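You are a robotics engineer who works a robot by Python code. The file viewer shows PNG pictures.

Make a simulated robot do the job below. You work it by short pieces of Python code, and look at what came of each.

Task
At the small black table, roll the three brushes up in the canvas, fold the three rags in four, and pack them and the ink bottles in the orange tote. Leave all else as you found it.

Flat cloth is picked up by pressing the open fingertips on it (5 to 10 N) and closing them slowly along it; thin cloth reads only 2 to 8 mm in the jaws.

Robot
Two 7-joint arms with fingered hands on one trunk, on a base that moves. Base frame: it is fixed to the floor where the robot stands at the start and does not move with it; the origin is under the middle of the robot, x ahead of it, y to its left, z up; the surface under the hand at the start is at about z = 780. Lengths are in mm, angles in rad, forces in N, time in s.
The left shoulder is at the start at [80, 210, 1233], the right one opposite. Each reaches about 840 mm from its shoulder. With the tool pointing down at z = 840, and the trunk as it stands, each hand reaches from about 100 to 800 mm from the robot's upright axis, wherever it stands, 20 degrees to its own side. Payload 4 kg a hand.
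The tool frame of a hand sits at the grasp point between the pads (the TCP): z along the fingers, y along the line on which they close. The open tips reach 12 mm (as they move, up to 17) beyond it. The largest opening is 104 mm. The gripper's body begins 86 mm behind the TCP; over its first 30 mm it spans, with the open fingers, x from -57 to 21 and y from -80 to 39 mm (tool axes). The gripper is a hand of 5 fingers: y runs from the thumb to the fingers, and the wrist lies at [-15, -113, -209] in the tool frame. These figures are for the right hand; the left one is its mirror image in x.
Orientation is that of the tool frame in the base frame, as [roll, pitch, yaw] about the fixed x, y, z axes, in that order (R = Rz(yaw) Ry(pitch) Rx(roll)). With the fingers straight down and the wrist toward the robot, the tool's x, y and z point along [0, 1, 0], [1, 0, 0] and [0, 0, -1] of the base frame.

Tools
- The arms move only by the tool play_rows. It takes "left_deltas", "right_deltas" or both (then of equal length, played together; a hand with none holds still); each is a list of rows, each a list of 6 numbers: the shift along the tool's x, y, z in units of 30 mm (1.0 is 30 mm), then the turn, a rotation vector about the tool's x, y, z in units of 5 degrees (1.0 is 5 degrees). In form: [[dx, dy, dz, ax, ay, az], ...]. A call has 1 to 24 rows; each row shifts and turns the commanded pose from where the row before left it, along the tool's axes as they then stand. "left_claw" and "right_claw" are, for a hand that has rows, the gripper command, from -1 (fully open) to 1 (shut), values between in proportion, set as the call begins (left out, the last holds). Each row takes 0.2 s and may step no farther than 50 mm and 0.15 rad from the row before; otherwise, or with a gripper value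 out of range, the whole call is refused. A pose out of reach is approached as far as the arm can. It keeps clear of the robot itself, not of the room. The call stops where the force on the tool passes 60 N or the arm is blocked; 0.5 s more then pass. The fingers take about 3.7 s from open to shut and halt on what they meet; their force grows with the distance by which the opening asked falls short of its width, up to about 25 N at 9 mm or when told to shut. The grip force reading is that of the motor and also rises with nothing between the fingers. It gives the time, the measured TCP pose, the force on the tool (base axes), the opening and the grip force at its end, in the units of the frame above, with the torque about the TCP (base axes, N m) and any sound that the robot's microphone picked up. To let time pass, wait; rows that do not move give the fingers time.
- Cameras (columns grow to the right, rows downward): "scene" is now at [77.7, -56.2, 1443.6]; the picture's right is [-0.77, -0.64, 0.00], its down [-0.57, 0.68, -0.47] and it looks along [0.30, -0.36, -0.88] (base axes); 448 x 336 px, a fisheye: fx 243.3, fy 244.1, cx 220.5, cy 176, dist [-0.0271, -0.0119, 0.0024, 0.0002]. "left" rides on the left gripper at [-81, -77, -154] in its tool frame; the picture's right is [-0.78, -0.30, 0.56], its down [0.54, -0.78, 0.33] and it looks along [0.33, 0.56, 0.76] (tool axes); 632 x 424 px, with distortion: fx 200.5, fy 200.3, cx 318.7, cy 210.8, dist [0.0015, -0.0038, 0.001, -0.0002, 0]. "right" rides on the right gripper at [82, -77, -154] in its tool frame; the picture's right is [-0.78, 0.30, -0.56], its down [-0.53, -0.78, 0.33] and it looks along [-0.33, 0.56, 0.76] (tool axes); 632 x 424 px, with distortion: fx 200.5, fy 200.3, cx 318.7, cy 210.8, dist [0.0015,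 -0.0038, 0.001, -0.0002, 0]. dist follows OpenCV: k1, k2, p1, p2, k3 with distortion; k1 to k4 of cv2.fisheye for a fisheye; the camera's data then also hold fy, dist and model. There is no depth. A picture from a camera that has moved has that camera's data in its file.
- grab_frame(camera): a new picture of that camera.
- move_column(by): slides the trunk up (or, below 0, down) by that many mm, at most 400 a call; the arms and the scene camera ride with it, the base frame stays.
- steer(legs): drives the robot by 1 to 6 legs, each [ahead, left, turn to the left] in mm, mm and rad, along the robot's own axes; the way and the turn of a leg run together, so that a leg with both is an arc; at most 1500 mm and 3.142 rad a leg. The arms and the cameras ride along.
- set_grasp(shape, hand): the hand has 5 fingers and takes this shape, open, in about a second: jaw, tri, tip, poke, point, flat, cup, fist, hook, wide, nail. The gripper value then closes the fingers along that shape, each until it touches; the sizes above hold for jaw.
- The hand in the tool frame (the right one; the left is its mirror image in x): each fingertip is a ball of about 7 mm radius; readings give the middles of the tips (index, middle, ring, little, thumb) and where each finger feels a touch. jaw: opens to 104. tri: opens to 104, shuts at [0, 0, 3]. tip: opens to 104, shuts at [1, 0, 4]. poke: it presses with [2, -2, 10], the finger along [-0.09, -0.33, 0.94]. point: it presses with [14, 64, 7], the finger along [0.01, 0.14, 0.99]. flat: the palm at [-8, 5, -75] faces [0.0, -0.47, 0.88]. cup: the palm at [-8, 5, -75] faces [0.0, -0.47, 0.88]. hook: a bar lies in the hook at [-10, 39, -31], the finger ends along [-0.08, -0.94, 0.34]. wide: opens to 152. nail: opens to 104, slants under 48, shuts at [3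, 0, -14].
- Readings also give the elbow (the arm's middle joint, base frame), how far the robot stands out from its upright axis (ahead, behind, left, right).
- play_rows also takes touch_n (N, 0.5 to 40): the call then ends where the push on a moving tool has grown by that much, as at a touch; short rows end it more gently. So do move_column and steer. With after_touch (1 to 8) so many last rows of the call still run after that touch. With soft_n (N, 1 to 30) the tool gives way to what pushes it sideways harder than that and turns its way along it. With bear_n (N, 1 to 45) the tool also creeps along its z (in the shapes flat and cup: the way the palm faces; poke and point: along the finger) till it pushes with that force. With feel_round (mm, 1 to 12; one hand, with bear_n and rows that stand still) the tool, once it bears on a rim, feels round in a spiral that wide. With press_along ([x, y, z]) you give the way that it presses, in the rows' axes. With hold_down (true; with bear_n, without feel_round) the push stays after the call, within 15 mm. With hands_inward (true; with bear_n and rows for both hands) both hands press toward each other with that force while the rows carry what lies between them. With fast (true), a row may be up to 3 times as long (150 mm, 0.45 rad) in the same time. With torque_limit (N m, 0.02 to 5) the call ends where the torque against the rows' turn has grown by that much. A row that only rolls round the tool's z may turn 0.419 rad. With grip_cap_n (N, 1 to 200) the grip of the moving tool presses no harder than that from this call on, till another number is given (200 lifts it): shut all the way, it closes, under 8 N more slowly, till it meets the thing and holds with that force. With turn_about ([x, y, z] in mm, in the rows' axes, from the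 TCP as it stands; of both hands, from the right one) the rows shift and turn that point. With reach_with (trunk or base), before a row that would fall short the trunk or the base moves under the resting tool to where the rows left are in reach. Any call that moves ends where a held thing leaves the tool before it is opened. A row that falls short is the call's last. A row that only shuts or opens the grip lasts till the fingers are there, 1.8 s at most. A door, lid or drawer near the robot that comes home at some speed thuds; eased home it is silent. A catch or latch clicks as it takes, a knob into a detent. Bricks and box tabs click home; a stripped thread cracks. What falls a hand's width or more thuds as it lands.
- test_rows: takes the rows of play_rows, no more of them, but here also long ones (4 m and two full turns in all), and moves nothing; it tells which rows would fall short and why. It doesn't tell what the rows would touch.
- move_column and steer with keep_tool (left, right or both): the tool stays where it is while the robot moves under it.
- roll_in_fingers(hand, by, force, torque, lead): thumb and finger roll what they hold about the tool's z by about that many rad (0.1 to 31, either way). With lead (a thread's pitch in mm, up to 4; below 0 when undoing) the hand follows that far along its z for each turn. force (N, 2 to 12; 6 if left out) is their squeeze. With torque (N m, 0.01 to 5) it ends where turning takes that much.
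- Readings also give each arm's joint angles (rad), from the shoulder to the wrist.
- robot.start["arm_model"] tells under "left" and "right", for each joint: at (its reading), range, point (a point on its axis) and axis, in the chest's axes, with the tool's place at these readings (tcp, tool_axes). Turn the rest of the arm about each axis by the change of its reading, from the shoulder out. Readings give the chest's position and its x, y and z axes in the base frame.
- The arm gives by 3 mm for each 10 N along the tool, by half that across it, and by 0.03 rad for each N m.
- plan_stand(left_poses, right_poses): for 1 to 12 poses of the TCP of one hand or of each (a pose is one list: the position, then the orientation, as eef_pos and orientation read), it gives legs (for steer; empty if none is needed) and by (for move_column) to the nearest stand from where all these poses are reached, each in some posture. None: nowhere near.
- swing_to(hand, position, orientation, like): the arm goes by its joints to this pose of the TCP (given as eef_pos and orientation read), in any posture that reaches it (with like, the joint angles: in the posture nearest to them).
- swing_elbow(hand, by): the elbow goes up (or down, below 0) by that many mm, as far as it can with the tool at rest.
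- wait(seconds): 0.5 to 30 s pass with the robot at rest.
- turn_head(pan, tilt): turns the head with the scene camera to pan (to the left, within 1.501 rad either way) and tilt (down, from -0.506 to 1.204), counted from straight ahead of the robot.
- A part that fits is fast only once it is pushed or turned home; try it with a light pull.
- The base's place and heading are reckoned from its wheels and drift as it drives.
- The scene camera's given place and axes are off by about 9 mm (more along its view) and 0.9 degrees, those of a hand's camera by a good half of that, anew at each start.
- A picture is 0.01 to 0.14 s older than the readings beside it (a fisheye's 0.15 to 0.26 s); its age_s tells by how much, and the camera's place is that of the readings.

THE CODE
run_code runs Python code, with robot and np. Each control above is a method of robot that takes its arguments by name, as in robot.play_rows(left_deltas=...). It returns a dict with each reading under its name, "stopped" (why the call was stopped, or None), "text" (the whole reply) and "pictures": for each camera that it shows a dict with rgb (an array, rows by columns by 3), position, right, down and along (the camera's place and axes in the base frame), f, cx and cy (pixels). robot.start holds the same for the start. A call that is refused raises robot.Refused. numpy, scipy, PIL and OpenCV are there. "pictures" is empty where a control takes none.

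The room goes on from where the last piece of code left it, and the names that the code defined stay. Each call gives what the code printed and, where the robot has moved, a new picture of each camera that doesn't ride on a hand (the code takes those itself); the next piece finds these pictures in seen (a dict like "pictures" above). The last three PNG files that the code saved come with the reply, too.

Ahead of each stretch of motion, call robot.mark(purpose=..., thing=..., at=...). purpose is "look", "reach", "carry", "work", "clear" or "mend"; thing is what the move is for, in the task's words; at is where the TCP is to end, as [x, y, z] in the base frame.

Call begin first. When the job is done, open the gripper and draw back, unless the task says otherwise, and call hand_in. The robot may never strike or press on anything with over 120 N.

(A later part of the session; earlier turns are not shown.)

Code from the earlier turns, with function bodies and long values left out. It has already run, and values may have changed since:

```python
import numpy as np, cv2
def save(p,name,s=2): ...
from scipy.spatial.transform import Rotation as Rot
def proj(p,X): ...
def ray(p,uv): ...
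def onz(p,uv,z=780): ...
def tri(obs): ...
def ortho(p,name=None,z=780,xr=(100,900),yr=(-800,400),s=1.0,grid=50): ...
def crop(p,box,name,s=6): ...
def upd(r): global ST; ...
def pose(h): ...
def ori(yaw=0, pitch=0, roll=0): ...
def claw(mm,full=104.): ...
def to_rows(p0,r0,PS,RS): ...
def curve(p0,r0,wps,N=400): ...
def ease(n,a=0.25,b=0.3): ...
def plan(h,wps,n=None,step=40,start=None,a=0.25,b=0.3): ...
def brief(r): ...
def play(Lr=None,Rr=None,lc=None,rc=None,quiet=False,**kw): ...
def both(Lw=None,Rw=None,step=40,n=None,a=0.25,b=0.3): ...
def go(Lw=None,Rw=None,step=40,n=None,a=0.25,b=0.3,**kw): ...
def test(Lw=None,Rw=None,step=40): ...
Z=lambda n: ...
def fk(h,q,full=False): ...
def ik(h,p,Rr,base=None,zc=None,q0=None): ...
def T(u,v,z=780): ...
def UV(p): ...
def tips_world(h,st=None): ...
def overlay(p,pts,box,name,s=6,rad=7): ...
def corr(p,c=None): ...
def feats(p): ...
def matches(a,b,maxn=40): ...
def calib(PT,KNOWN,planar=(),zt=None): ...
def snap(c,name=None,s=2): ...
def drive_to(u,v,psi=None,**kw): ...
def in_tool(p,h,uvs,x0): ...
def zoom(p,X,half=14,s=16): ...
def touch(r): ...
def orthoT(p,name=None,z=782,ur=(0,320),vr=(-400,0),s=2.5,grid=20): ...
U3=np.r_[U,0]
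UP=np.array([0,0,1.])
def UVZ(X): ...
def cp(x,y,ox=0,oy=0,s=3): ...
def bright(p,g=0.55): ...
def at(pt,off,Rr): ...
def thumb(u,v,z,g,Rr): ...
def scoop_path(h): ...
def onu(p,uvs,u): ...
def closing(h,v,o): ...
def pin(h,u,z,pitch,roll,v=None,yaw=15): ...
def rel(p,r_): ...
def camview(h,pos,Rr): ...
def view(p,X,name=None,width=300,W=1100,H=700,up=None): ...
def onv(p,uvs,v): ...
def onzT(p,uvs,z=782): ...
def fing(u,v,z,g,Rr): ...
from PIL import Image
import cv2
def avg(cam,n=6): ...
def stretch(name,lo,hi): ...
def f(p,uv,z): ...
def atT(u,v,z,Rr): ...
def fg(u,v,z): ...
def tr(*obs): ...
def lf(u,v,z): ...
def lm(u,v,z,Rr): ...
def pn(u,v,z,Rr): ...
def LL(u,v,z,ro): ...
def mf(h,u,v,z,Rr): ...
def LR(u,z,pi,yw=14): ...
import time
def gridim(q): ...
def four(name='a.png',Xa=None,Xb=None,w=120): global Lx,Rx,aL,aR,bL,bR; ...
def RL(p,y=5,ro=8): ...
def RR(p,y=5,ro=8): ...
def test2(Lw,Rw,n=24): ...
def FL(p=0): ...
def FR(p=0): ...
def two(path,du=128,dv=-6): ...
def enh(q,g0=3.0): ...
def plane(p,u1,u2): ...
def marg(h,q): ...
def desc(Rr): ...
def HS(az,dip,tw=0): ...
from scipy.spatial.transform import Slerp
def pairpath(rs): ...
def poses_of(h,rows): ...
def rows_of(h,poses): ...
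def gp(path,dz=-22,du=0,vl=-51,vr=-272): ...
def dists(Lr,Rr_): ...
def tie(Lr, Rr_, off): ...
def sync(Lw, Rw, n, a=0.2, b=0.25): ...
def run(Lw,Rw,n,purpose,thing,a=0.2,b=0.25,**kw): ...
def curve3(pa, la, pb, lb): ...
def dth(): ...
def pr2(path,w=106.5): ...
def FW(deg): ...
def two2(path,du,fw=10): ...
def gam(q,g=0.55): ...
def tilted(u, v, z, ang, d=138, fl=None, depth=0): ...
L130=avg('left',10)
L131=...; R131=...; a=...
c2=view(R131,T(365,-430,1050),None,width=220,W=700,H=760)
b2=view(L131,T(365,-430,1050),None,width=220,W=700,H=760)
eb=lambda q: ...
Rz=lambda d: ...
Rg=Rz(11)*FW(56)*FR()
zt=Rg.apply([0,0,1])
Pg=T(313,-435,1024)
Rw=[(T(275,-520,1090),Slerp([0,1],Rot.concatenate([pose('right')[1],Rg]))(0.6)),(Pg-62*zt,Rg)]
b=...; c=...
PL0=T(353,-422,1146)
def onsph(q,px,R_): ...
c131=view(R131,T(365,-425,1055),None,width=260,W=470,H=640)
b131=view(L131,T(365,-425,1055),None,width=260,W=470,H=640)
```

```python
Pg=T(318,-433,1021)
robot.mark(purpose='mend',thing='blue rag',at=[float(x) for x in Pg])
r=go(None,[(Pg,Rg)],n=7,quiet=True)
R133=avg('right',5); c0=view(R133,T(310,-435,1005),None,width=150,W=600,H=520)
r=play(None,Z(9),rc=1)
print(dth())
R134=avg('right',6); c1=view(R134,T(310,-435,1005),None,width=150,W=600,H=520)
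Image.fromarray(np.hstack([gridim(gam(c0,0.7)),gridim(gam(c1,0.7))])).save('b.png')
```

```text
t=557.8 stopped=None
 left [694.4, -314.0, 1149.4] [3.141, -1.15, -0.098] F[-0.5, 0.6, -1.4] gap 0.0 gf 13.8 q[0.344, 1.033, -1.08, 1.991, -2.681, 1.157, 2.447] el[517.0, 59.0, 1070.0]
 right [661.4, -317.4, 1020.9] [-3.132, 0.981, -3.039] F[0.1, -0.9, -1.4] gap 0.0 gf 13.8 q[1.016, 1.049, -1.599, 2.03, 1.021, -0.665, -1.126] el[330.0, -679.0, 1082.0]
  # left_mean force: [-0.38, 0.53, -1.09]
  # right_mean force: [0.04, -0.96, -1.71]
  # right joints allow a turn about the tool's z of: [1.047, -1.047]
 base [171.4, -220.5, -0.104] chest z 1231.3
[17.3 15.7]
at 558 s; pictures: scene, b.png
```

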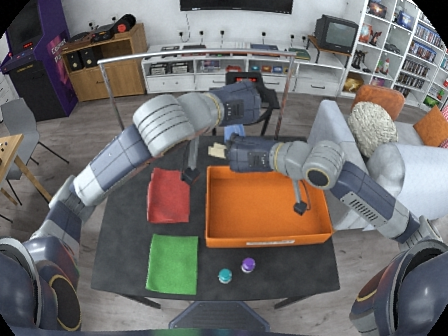

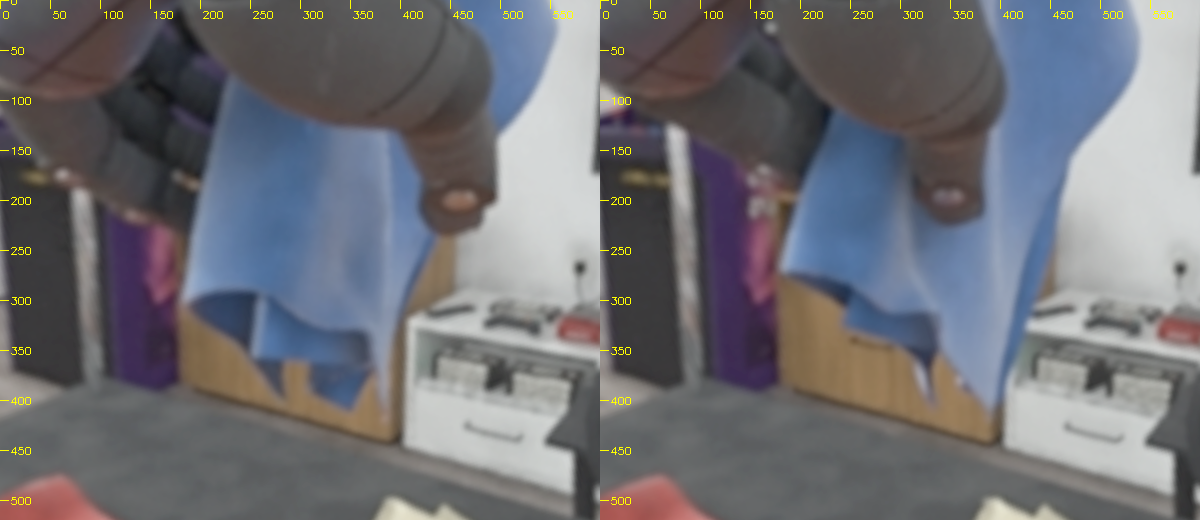

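```python
def tl2(u,v,z,ang,fl,fr,yaw=0,d=129):
    e=-(np.cos(np.radians(ang))*U3+np.sin(np.radians(ang))*UP)
    return (T(u,v,z),FW(fl)*FL()),(T(u,v,z)+Rz(yaw).apply(e)*d,Rz(yaw)*FW(fr)*FR())
W=[tl2(352,-424,1085,44,38,28,6),tl2(349,-425,1012,9,10,0,0)]
Lw=[w[0] for w in W]; Rw=[w[1] for w in W]
print(dists(*sync(Lw,Rw,16)))
r=run(Lw,Rw,16,'mend','blue rag')
print(dth())
time.sleep(1)
S135=avg('scene',10); L135=avg('left',6); R135=avg('right',6)
X=T(280,-425,940)
a=view(S135,X,None,width=260,W=460,H=640); b=view(L135,X,None,width=300,W=470,H=640); c=view(R135,T(230,-425,940),None,width=220,W=470,H=640)
Image.fromarray(np.hstack([gridim(gam(x,0.75)) for x in (a,b,c)])).save('b.png')
```

```text
[133, 132, 132, 132, 132, 131, 130, 129, 127, 127, 126, 127, 127, 128, 129, 129]
t=561.3 stopped=None
 left [693.7, -312.5, 1012.2] [-3.14, -0.175, -0.101] F[-0.5, 0.0, 1.4] gap 0.0 gf 14.0 q[0.206, 1.086, -0.913, 1.36, -1.941, 1.426, 2.384] el[533.0, 24.0, 1082.0]
 right [567.6, -300.3, 991.7] [-3.142, -0.004, 3.04] F[0.1, -1.2, -0.2] gap 0.0 gf 14.0 q[0.73, 1.229, -1.414, 1.82, 1.606, -1.243, -0.56] el[409.0, -658.0, 1129.0]
  # left joints allow a turn about the tool's z of: [2.793, -0.698]
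  # right joints allow a turn about the tool's z of: [2.967, -1.222]
 base [171.4, -220.5, -0.104] chest z 1232.3
[17.3 15.7]
at 563 s; pictures: scene, b.png
```

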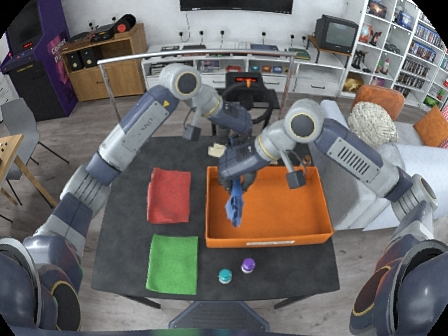

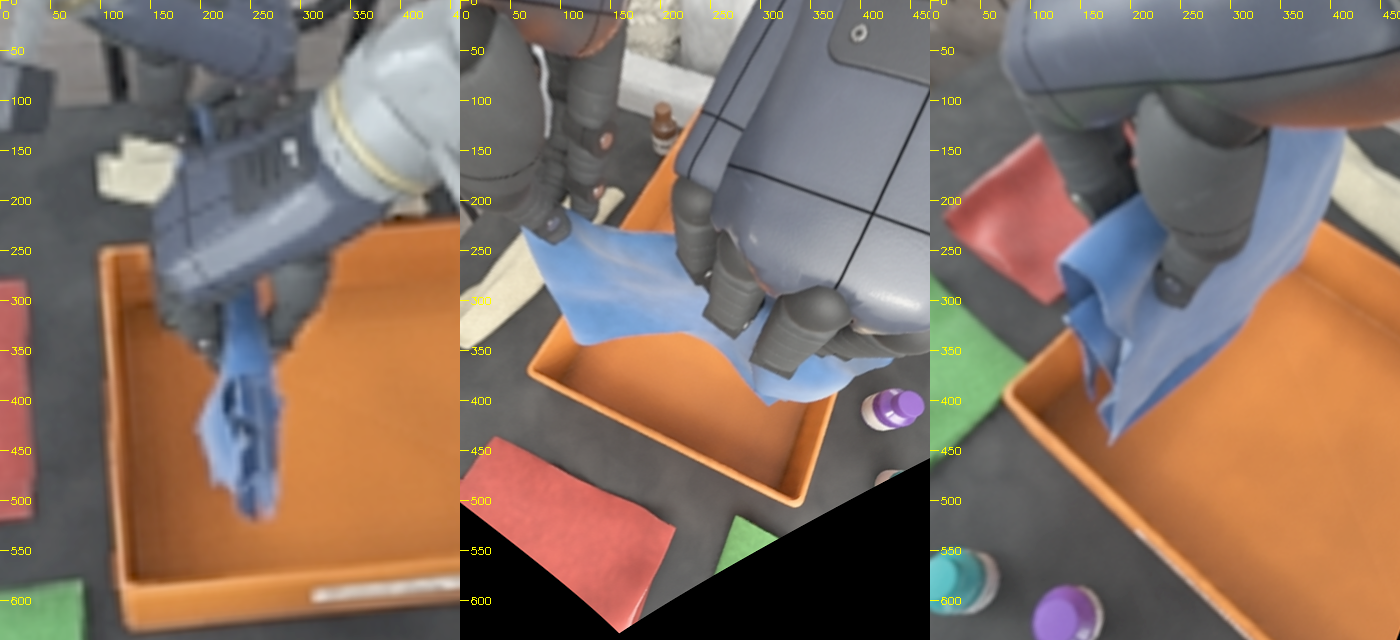

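```python
pp=[(-403,950,-403,930,3),(-404,921,-404,901,5),(-434,893,-433,874,9),(-482,851,-475,838,15),(-525,811,-507,810,20)]
Lw=[(T(349,vl,zl),FW(10)*FL(p)) for vl,zl,vr,zr,p in pp]; Rw=[(T(222,vr,zr),FR(p)) for vl,zl,vr,zr,p in pp]
r=run(Lw,Rw,18,'carry','blue rag',a=0.2,b=0.2)
if r:
    S136=avg('scene',6); L136=avg('left',6); R136=avg('right',4)
    Image.fromarray(np.hstack([L136['rgb'],R136['rgb']])).save('a.png')
    i1=orthoT(gam(L136,0.7),None,z=790,ur=(150,420),vr=(-580,-340),s=2.4,grid=20); i2=orthoT(gam(S136,0.7),None,z=790,ur=(150,420),vr=(-580,-340),s=2.4,grid=20)
    Image.fromarray(np.hstack([i1,i2])).save('b.png')
```

```text
t=566.6 stopped=None
 left [683.3, -412.4, 810.6] [-2.792, -0.176, -0.1] F[0.6, 0.0, 1.3] gap 0.0 gf 14.1 q[-0.328, 1.054, -1.101, 0.672, -2.194, 1.086, 2.456] el[517.0, -110.0, 1077.0]
 right [558.8, -381.6, 809.9] [2.793, 0.003, 3.046] F[-0.6, 0.6, -0.4] gap 0.0 gf 14.8 q[1.206, 0.747, -1.682, 1.403, 1.784, -1.189, -1.569] el[268.0, -640.0, 1014.0]
  # left joints allow a turn about the tool's z of: [0.349, -0.349]
  # right joints allow a turn about the tool's z of: [3.142, -1.222]
 base [171.4, -220.5, -0.104] chest z 1232.6
at 567 s; pictures: scene, a.png, b.png
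```

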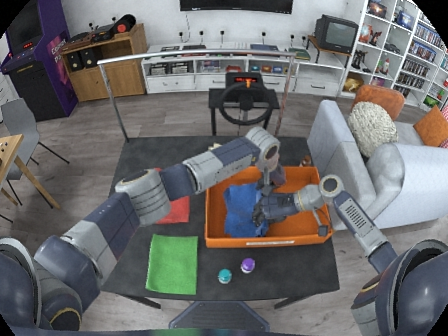

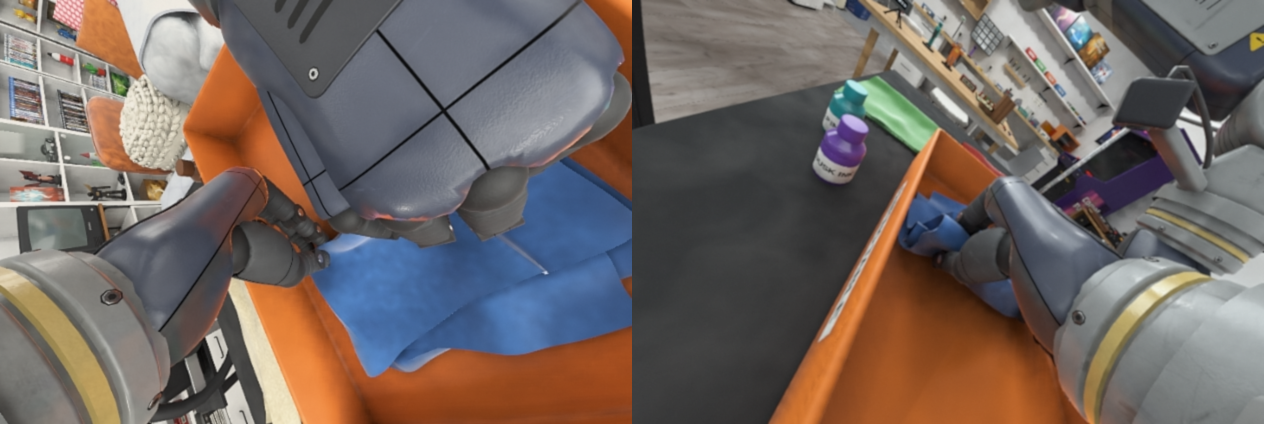

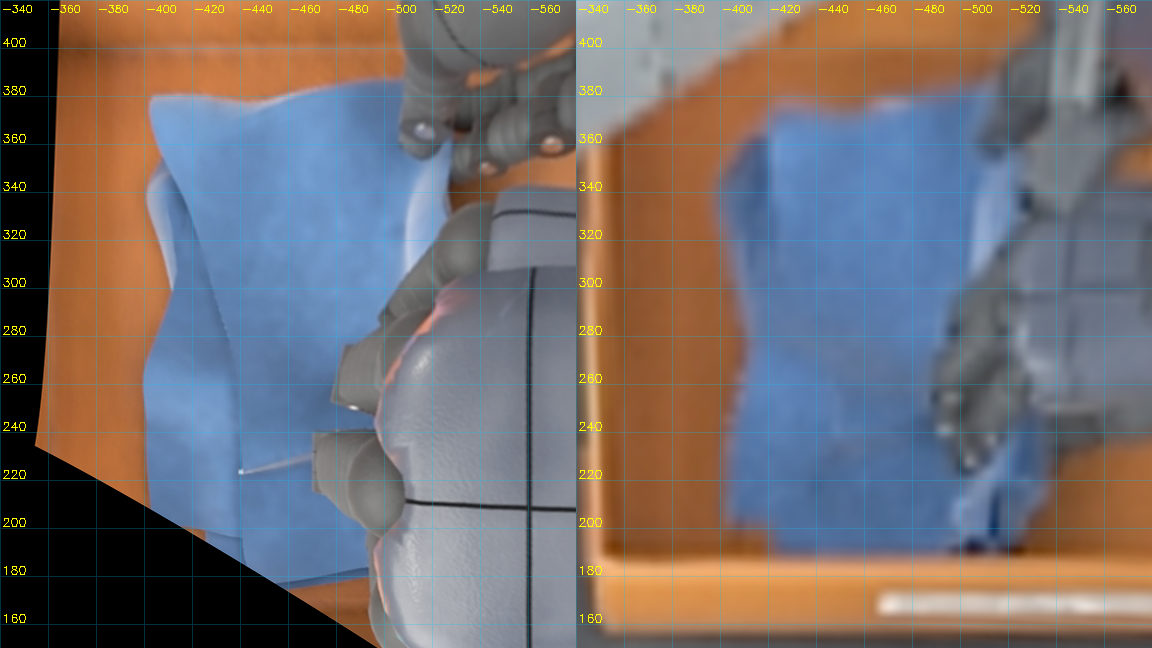

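```python
La=[(T(349,-528,814),FW(10)*FL(19))]; Ra=[(T(222,-512,815),FR(19))]
run(La,Ra,5,'clear','blue rag',lc=claw(36),rc=claw(40),quiet=True)
Lb=[(T(349,-556,817),FW(10)*FL(16)),(T(346,-566,850),FW(10)*FL(10)),(T(335,-520,925),FW(5)*FL(3))]
Rb=[(T(222,-562,817),FR(16)),(T(220,-574,850),FR(10)),(T(200,-520,925),FR(3))]
r=run(Lb,Rb,13,'clear','blue rag')
S137=avg('scene',6); L137=avg('left',6); R137=avg('right',6)
Image.fromarray(np.hstack([L137['rgb'],R137['rgb']])).save('a.png')
i1=orthoT(gam(L137,0.7),None,z=792,ur=(150,420),vr=(-600,-340),s=2.4,grid=20); i2=orthoT(gam(R137,0.7),None,z=792,ur=(150,420),vr=(-600,-340),s=2.4,grid=20)
Image.fromarray(np.hstack([i1,i2])).save('b.png')
```

```text
t=571.1 stopped=None
 left [669.5, -406.1, 925.3] [-3.089, -0.089, -0.102] F[0.1, 0.2, -0.7] gap 36.4 gf 0.0 q[-0.075, 1.051, -0.976, 1.07, -2.014, 1.239, 2.428] el[530.0, -47.0, 1072.0]
 right [535.6, -392.2, 926.0] [3.088, 0.002, 3.039] F[-2.0, -1.6, -1.6] gap 41.3 gf 0.0 q[1.155, 1.096, -1.62, 1.857, 1.653, -1.218, -0.956] el[297.0, -697.0, 1095.0]
  # left joints allow a turn about the tool's z of: [0.873, -0.524]
  # right joints allow a turn about the tool's z of: [2.094, -1.571]
 base [171.4, -220.5, -0.104] chest z 1231.2
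at 571 s; pictures: scene, a.png, b.png
```

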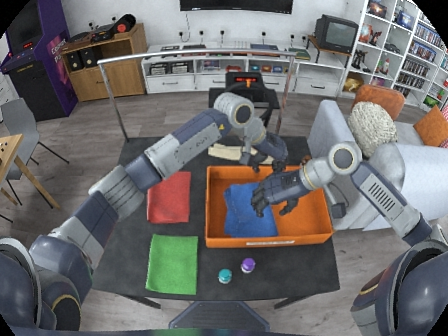

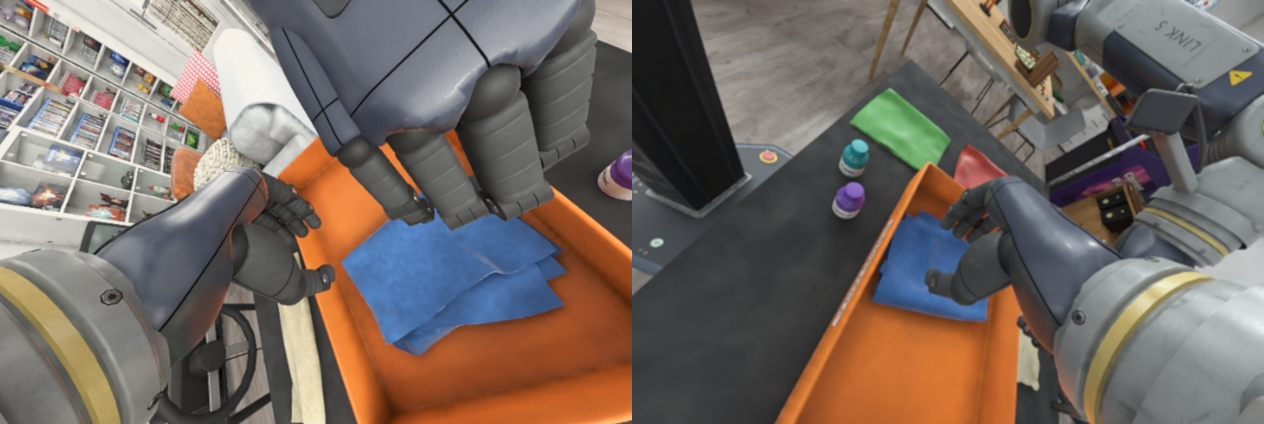

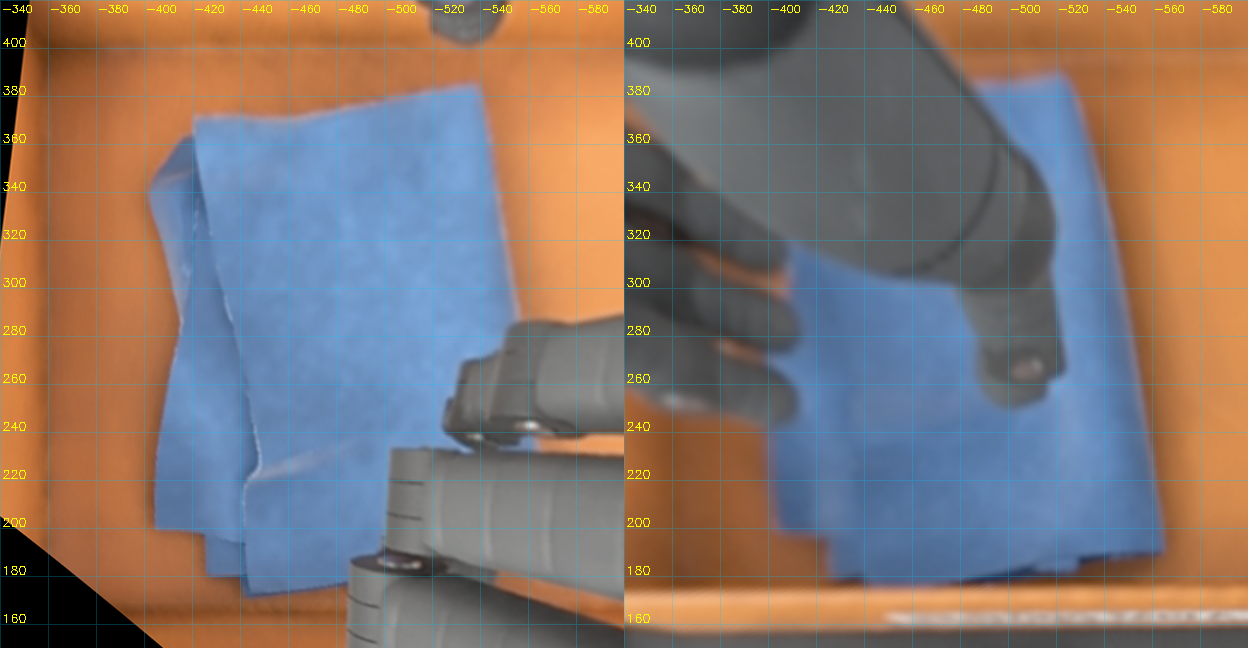

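```python
Lw,Rw=two([(235,-330,925,0),(256,-185,880,-5),(256,-165,838,-6)],du=139,dv=0)
r=run(Lw,Rw,14,'reach','red rag',lc=claw(40),rc=claw(40))
if r:
    S138=avg('scene',4); L138=avg('left',6); R138=avg('right',6)
    b=view(L138,T(385,-165,795),None,width=170,W=700,H=520); c=view(R138,T(256,-170,795),None,width=170,W=700,H=520)
    Image.fromarray(np.hstack([gridim(b),gridim(c)])).save('a.png')
    i1=orthoT(L138,None,z=800,ur=(210,470),vr=(-310,-90),s=2.8,grid=10); i2=orthoT(R138,None,z=800,ur=(210,470),vr=(-310,-90),s=2.8,grid=10)
    Image.fromarray(np.hstack([i1,i2])).save('b.png')
    print(np.round(UVZ(L138['position'])),np.round(UVZ(R138['position'])))
```

```text
t=575.0 stopped=None
 left [766.8, -58.7, 837.8] [3.037, 0.003, -0.102] F[-1.2, 0.1, -0.5] gap 40.2 gf 0.1 q[0.52, 0.997, -0.843, 0.613, -1.709, 1.529, 1.433] el[494.0, 94.0, 1058.0]
 right [627.1, -44.9, 837.3] [-3.04, -0.003, 3.047] F[-0.4, 0.7, 0.2] gap 41.3 gf 0.2 q[-0.281, 1.134, -1.438, 0.88, 1.415, -0.902, -0.52] el[504.0, -408.0, 1103.0]
  # left joints allow a turn about the tool's z of: [0.349, -1.396]
  # right joints allow a turn about the tool's z of: [1.745, -0.698]
 base [171.4, -220.5, -0.104] chest z 1232.2
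[317. -73. 980.] [ 179. -225. 1006.]
at 575 s; pictures: scene, a.png, b.png
```

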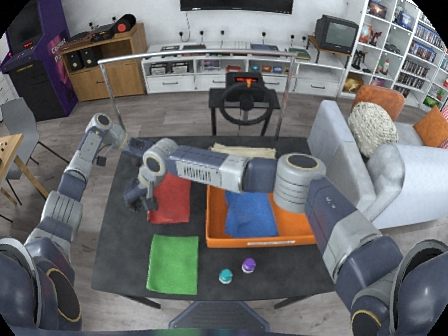

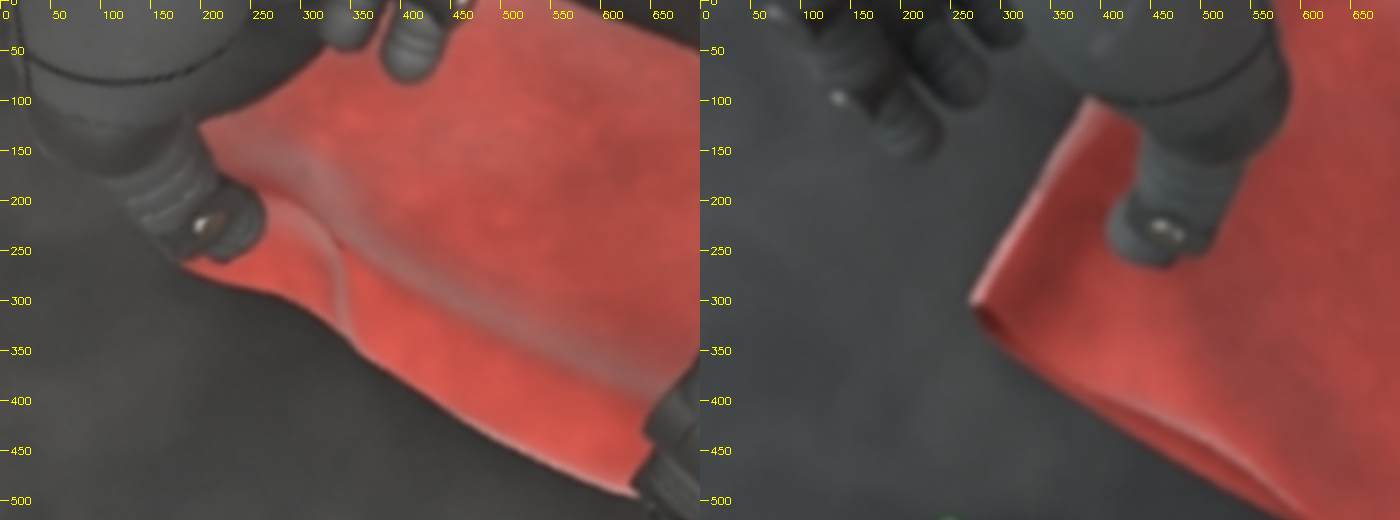

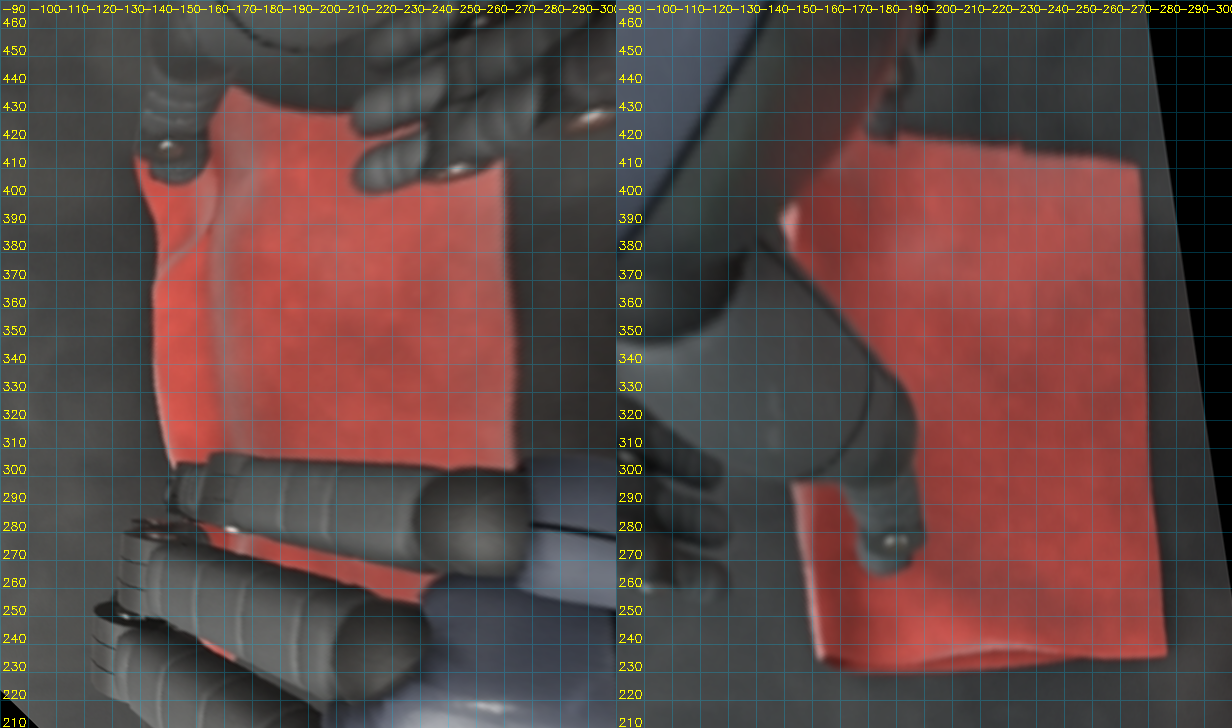

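```python
Lw=[(T(390,-156,815),FL(-6)),(T(390,-158,798),FL(-6))]; Rw=[(T(256,-171,815),FR(-6)),(T(256,-173,798),FR(-6))]
r=run(Lw,Rw,5,'reach','red rag',lc=claw(32),rc=claw(32),quiet=True)
r=play(Z(4),Z(4),bear_n=6,hold_down=True,quiet=True)
for h in ('left','right'): print(np.round([UVZ(t) for t in tips_world(h)],1)[[0,1,4]], r[h+'_wrist_force'])
L139=avg('left',3); R139=avg('right',3)
b0=view(L139,T(390,-160,797),None,width=130,W=600,H=450); c0=view(R139,T(256,-173,797),None,width=130,W=600,H=450)
Image.fromarray(np.hstack([b0['rgb'],c0['rgb']])).save('a.png')
```

```text
[[ 384.6 -182.1  794. ]
 [ 401.1 -182.2  793.9]
 [ 389.8 -136.5  789.6]] [-0.9, 1.5, 8.5]
[[ 249.9 -151.5  788. ]
 [ 266.4 -150.5  788.6]
 [ 255.2 -196.2  794.1]] [-1.0, 0.0, 5.2]
at 578 s; pictures: scene, a.png
```

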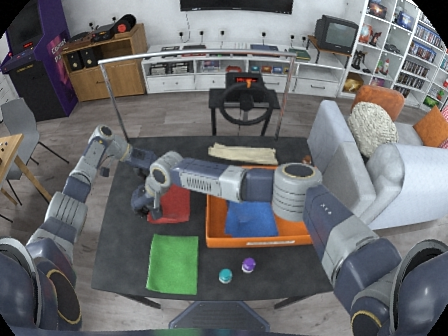

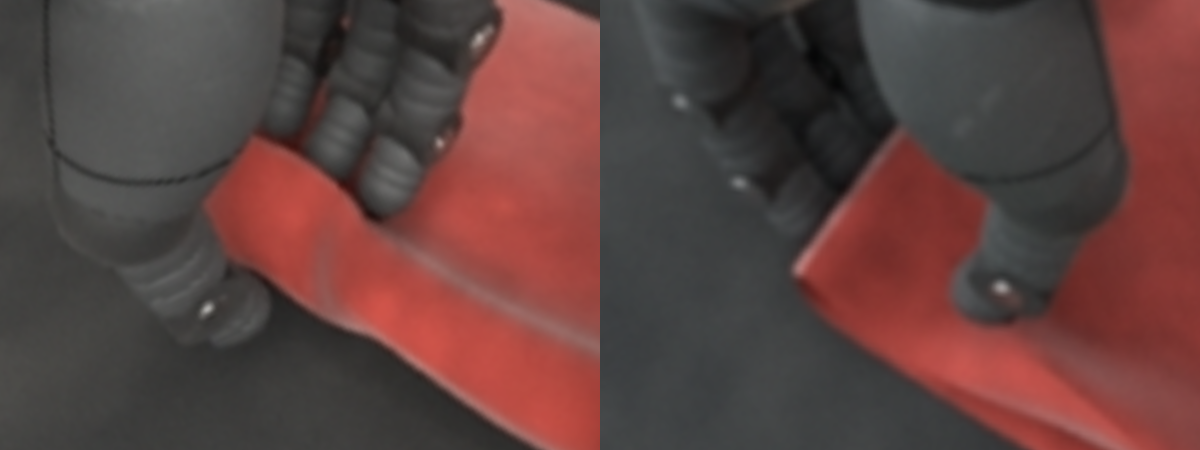

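```python
robot.mark(purpose='work',thing='red rag',at=[float(x) for x in pose('left')[0]])
r=play(Z(8),Z(8),lc=1,rc=1,bear_n=6,quiet=True)
print(dth(),r['left_finger_gap'],r['right_finger_gap'])
L140=avg('left',4); R140=avg('right',4)
b=view(L140,T(390,-160,800),None,width=130,W=600,H=450); c=view(R140,T(256,-173,800),None,width=130,W=600,H=450)
Image.fromarray(np.hstack([b['rgb'],c['rgb']])).save('a.png')
```

```text
[16.4 16. ] 4.8 0.0
at 581 s; pictures: scene, a.png
```

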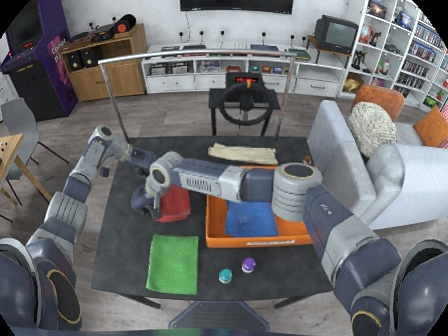

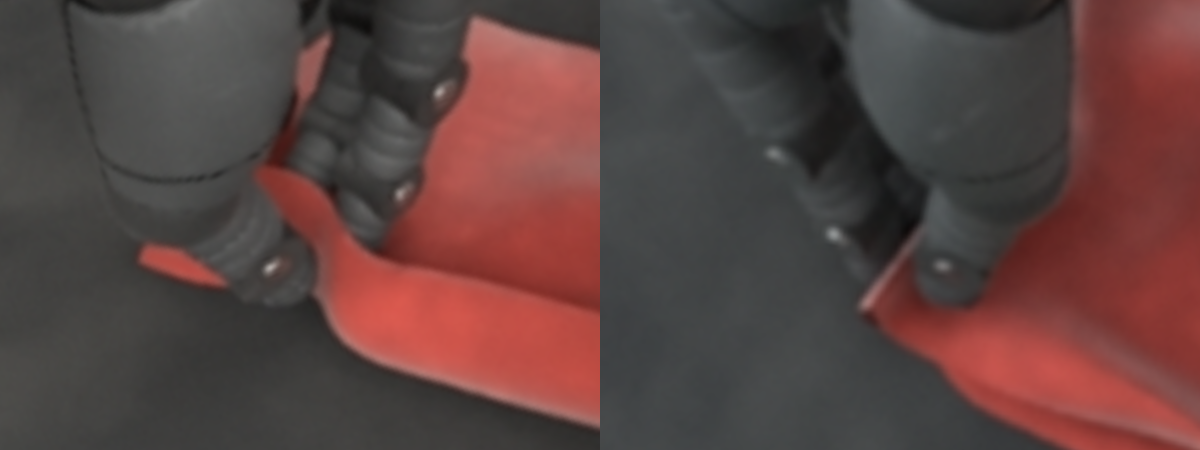

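```python
Lw,Rw=two([(256,-185,845,-5),(255,-200,925,-2)],du=134,dv=13); Lb,Rb=two([(235,-235,995,0)],du=134,dv=4)
r=run(Lw+Lb,Rw+Rb,13,'carry','red rag',a=0.4,b=0.3)
print(dth())
time.sleep(1)
S141=avg('scene',6); L141=avg('left',6); R141=avg('right',6)
X=(pose('left')[0]+pose('right')[0])/2-[0,0,60]
b=view(L141,X,None,width=300,W=700,H=600); c=view(R141,pose('right')[0]-[0,0,60],None,width=260,W=700,H=600)
Image.fromarray(np.hstack([gridim(b),gridim(c)])).save('b.png')
a=view(S141,X,'c.png',width=360,W=900,H=700)
```

```text
t=584.5 stopped=None
 left [732.3, -124.1, 991.6] [-3.14, -0.003, -0.093] F[0.0, 1.5, -0.6] gap 4.4 gf 13.8 q[0.552, 1.103, -0.876, 1.171, -1.71, 1.674, 2.028] el[505.0, 109.0, 1085.0]
 right [598.9, -115.4, 991.5] [3.142, -0.009, 3.039] F[-0.7, -0.1, -1.6] gap 0.0 gf 14.2 q[0.098, 1.302, -1.368, 1.456, 1.457, -1.112, -0.291] el[512.0, -513.0, 1148.0]
  # left joints allow a turn about the tool's z of: [2.967, -1.222]
  # right joints allow a turn about the tool's z of: [2.967, -1.745]
 base [171.4, -220.5, -0.104] chest z 1231.3
[16.5 16. ]
at 586 s; pictures: scene, b.png, c.png
```

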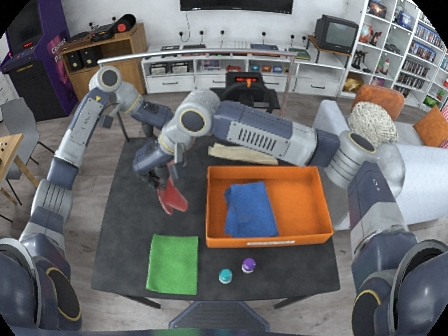

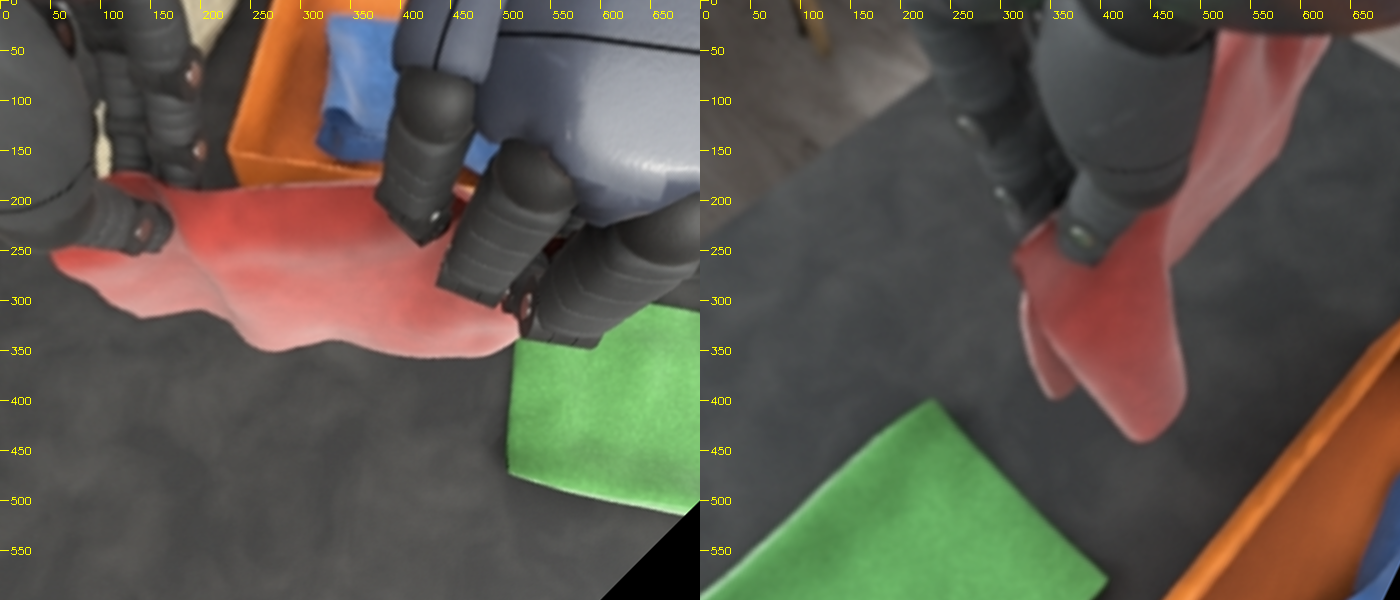

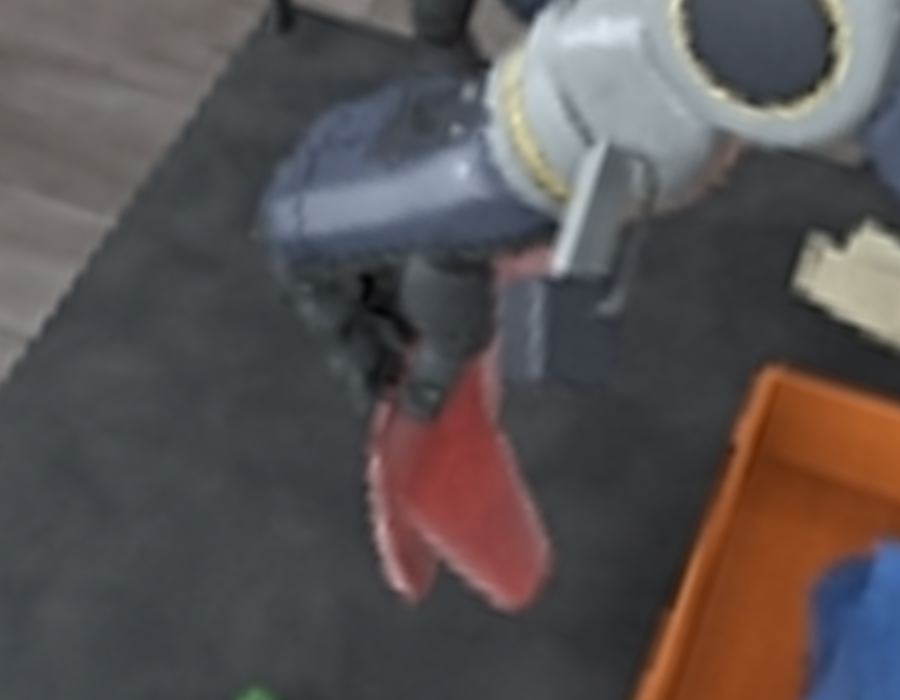

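```python
import inspect
print([UVZ(pose(h)[0]) for h in ('left','right')])
```

```text
[array([ 368.8, -233.3,  991.6]), array([ 235.2, -238. ,  991.5])]
at 586 s; pictures: none, as the robot has not moved
```

```python
S=avg('scene',5); Lx=avg('left',4); Rx=avg('right',4)
Image.fromarray(cv2.resize(S['rgb'],None,fx=2.4,fy=2.4,interpolation=cv2.INTER_CUBIC)).save('a.png')
Image.fromarray(cv2.resize(Lx['rgb'],None,fx=1.8,fy=1.8,interpolation=cv2.INTER_CUBIC)).save('b.png')
Image.fromarray(cv2.resize(Rx['rgb'],None,fx=1.8,fy=1.8,interpolation=cv2.INTER_CUBIC)).save('c.png')
print(dth())
```

```text
[16.5 16. ]
at 586 s; pictures: a.png, b.png, c.png
```

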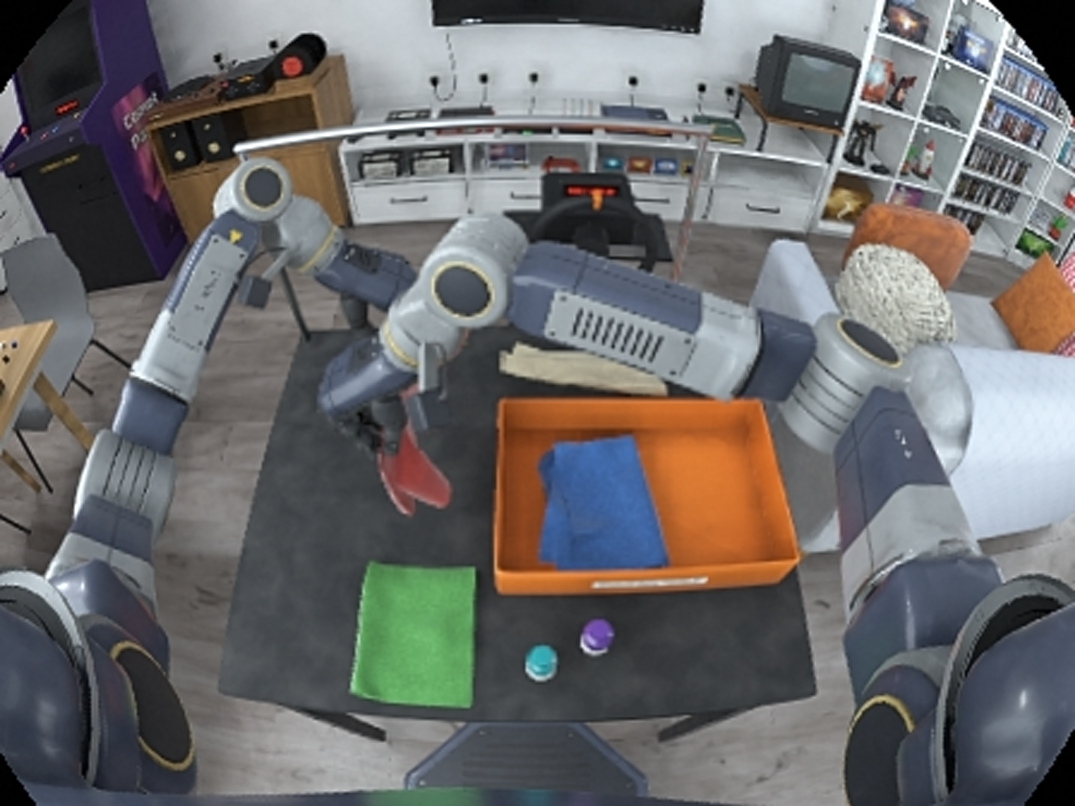

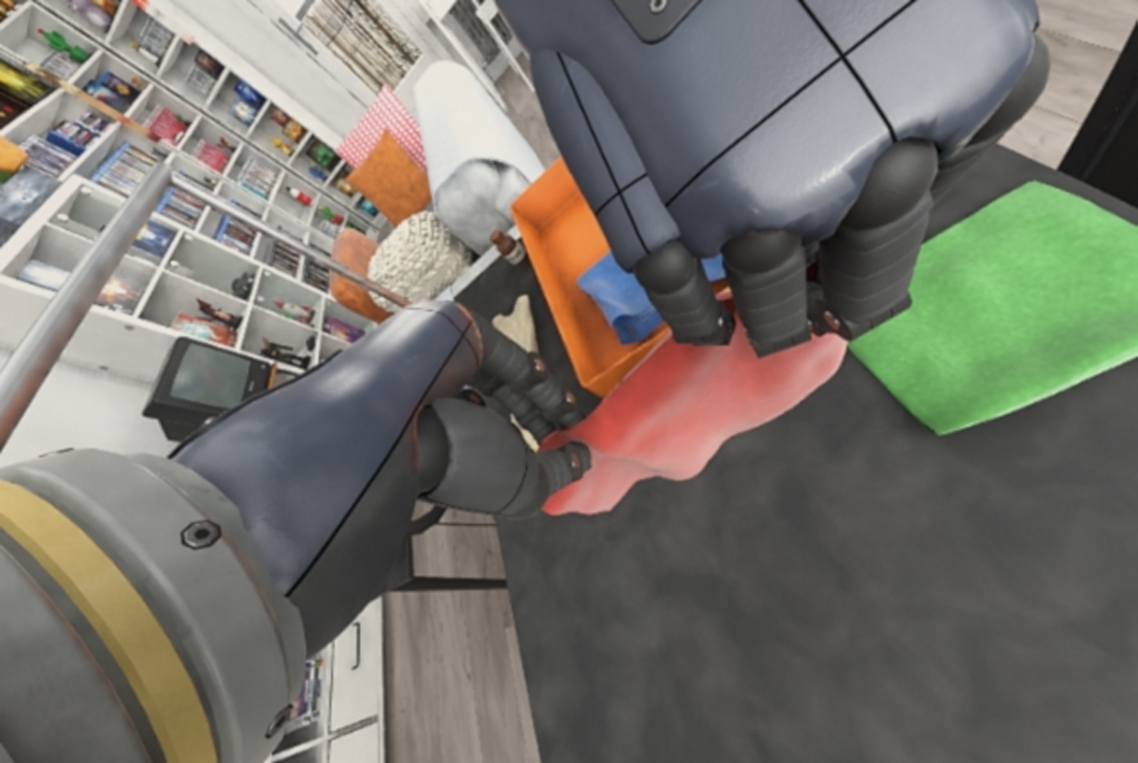

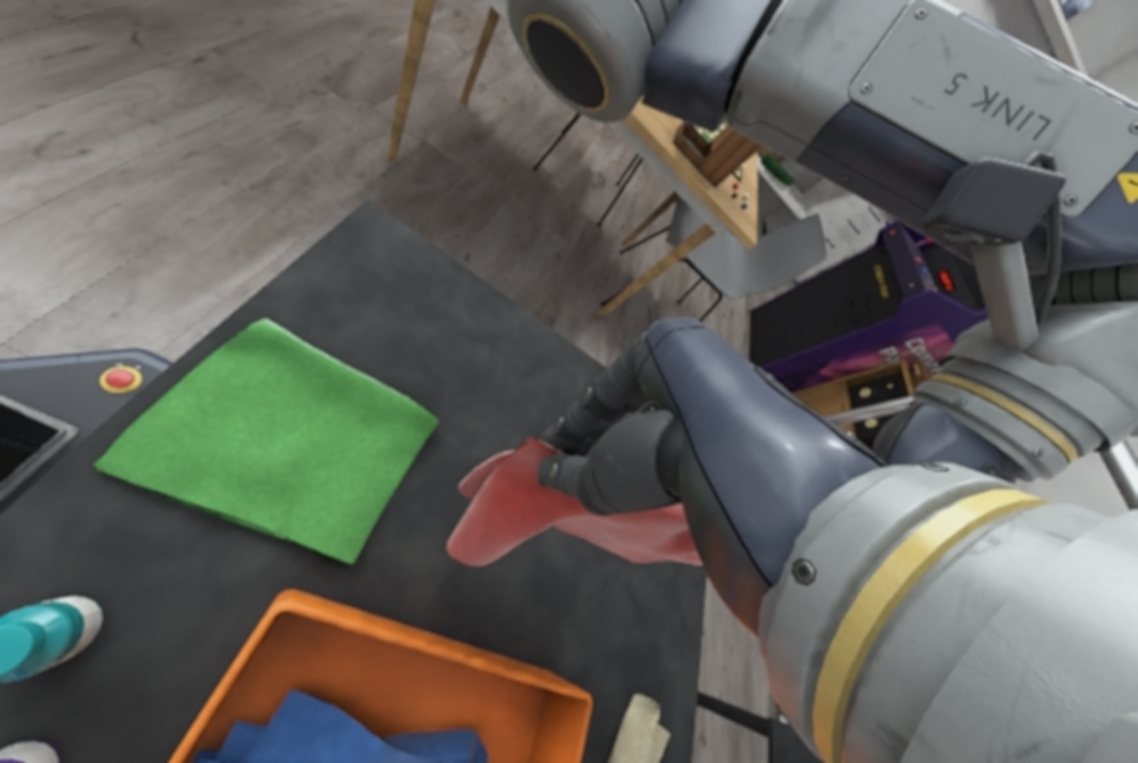

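```python
S=avg('scene',10)
orthoT(S,'a.png',z=795,ur=(130,440),vr=(-740,-320),s=2.6,grid=20)
orthoT(S,'b.png',z=785,ur=(-20,240),vr=(-520,-140),s=2.8,grid=20)
q=view(Lx,T(280,-480,795),'c.png',width=380,W=1000,H=700)
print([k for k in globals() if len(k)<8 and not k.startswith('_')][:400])
```

```text
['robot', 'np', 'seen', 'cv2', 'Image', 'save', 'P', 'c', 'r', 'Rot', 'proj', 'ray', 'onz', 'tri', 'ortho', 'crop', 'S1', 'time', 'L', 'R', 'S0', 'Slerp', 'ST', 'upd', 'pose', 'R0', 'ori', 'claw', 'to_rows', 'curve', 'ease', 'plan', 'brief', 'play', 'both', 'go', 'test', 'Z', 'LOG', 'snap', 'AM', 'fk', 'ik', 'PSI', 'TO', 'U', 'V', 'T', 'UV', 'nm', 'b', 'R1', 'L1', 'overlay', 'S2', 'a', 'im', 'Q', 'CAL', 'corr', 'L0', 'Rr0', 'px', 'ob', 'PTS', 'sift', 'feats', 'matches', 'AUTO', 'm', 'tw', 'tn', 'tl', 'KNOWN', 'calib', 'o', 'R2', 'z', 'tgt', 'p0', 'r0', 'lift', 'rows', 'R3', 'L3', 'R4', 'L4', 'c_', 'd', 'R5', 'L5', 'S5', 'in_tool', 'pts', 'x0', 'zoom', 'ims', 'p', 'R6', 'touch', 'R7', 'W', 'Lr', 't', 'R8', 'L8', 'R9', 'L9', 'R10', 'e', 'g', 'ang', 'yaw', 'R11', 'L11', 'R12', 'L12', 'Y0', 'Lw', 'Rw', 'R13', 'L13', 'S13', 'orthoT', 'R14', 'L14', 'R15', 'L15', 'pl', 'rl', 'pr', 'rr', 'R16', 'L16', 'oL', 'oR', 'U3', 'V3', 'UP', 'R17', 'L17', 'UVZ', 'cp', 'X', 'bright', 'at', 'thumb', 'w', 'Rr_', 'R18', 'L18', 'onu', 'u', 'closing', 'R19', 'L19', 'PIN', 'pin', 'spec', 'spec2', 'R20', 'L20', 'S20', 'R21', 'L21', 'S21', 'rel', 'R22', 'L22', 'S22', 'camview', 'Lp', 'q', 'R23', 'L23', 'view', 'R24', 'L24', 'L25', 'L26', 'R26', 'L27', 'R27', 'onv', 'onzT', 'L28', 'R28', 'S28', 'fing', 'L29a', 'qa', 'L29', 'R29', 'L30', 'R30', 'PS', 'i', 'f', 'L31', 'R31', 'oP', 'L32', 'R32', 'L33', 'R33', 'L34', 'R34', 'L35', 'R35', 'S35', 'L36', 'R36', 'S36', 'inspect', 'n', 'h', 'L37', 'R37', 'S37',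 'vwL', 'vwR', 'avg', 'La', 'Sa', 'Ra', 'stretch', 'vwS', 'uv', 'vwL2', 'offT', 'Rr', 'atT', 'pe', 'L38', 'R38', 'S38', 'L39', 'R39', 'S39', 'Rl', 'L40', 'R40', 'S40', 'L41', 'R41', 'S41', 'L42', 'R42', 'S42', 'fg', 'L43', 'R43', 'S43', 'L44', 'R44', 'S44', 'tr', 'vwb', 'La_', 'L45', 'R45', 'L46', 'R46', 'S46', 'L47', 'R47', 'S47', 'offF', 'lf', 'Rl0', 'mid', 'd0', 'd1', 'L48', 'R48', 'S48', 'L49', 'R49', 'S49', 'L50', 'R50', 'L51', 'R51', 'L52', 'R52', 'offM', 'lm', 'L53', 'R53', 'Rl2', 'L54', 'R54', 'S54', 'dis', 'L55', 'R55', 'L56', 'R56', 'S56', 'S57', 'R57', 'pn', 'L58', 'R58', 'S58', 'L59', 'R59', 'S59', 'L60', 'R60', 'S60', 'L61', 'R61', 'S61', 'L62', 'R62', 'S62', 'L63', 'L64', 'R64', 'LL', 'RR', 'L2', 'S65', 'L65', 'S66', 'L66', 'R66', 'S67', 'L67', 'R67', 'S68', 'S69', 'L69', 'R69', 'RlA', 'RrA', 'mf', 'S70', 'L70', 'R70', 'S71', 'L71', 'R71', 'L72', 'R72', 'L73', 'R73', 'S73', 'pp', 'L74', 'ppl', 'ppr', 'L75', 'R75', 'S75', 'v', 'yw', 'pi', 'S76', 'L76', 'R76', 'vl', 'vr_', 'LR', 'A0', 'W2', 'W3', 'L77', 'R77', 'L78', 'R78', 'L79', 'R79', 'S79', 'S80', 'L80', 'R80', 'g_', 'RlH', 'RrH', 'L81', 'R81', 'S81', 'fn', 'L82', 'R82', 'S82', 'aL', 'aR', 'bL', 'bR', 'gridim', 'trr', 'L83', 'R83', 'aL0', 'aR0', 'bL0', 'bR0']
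at 586 s; pictures: a.png, b.png, c.png
```

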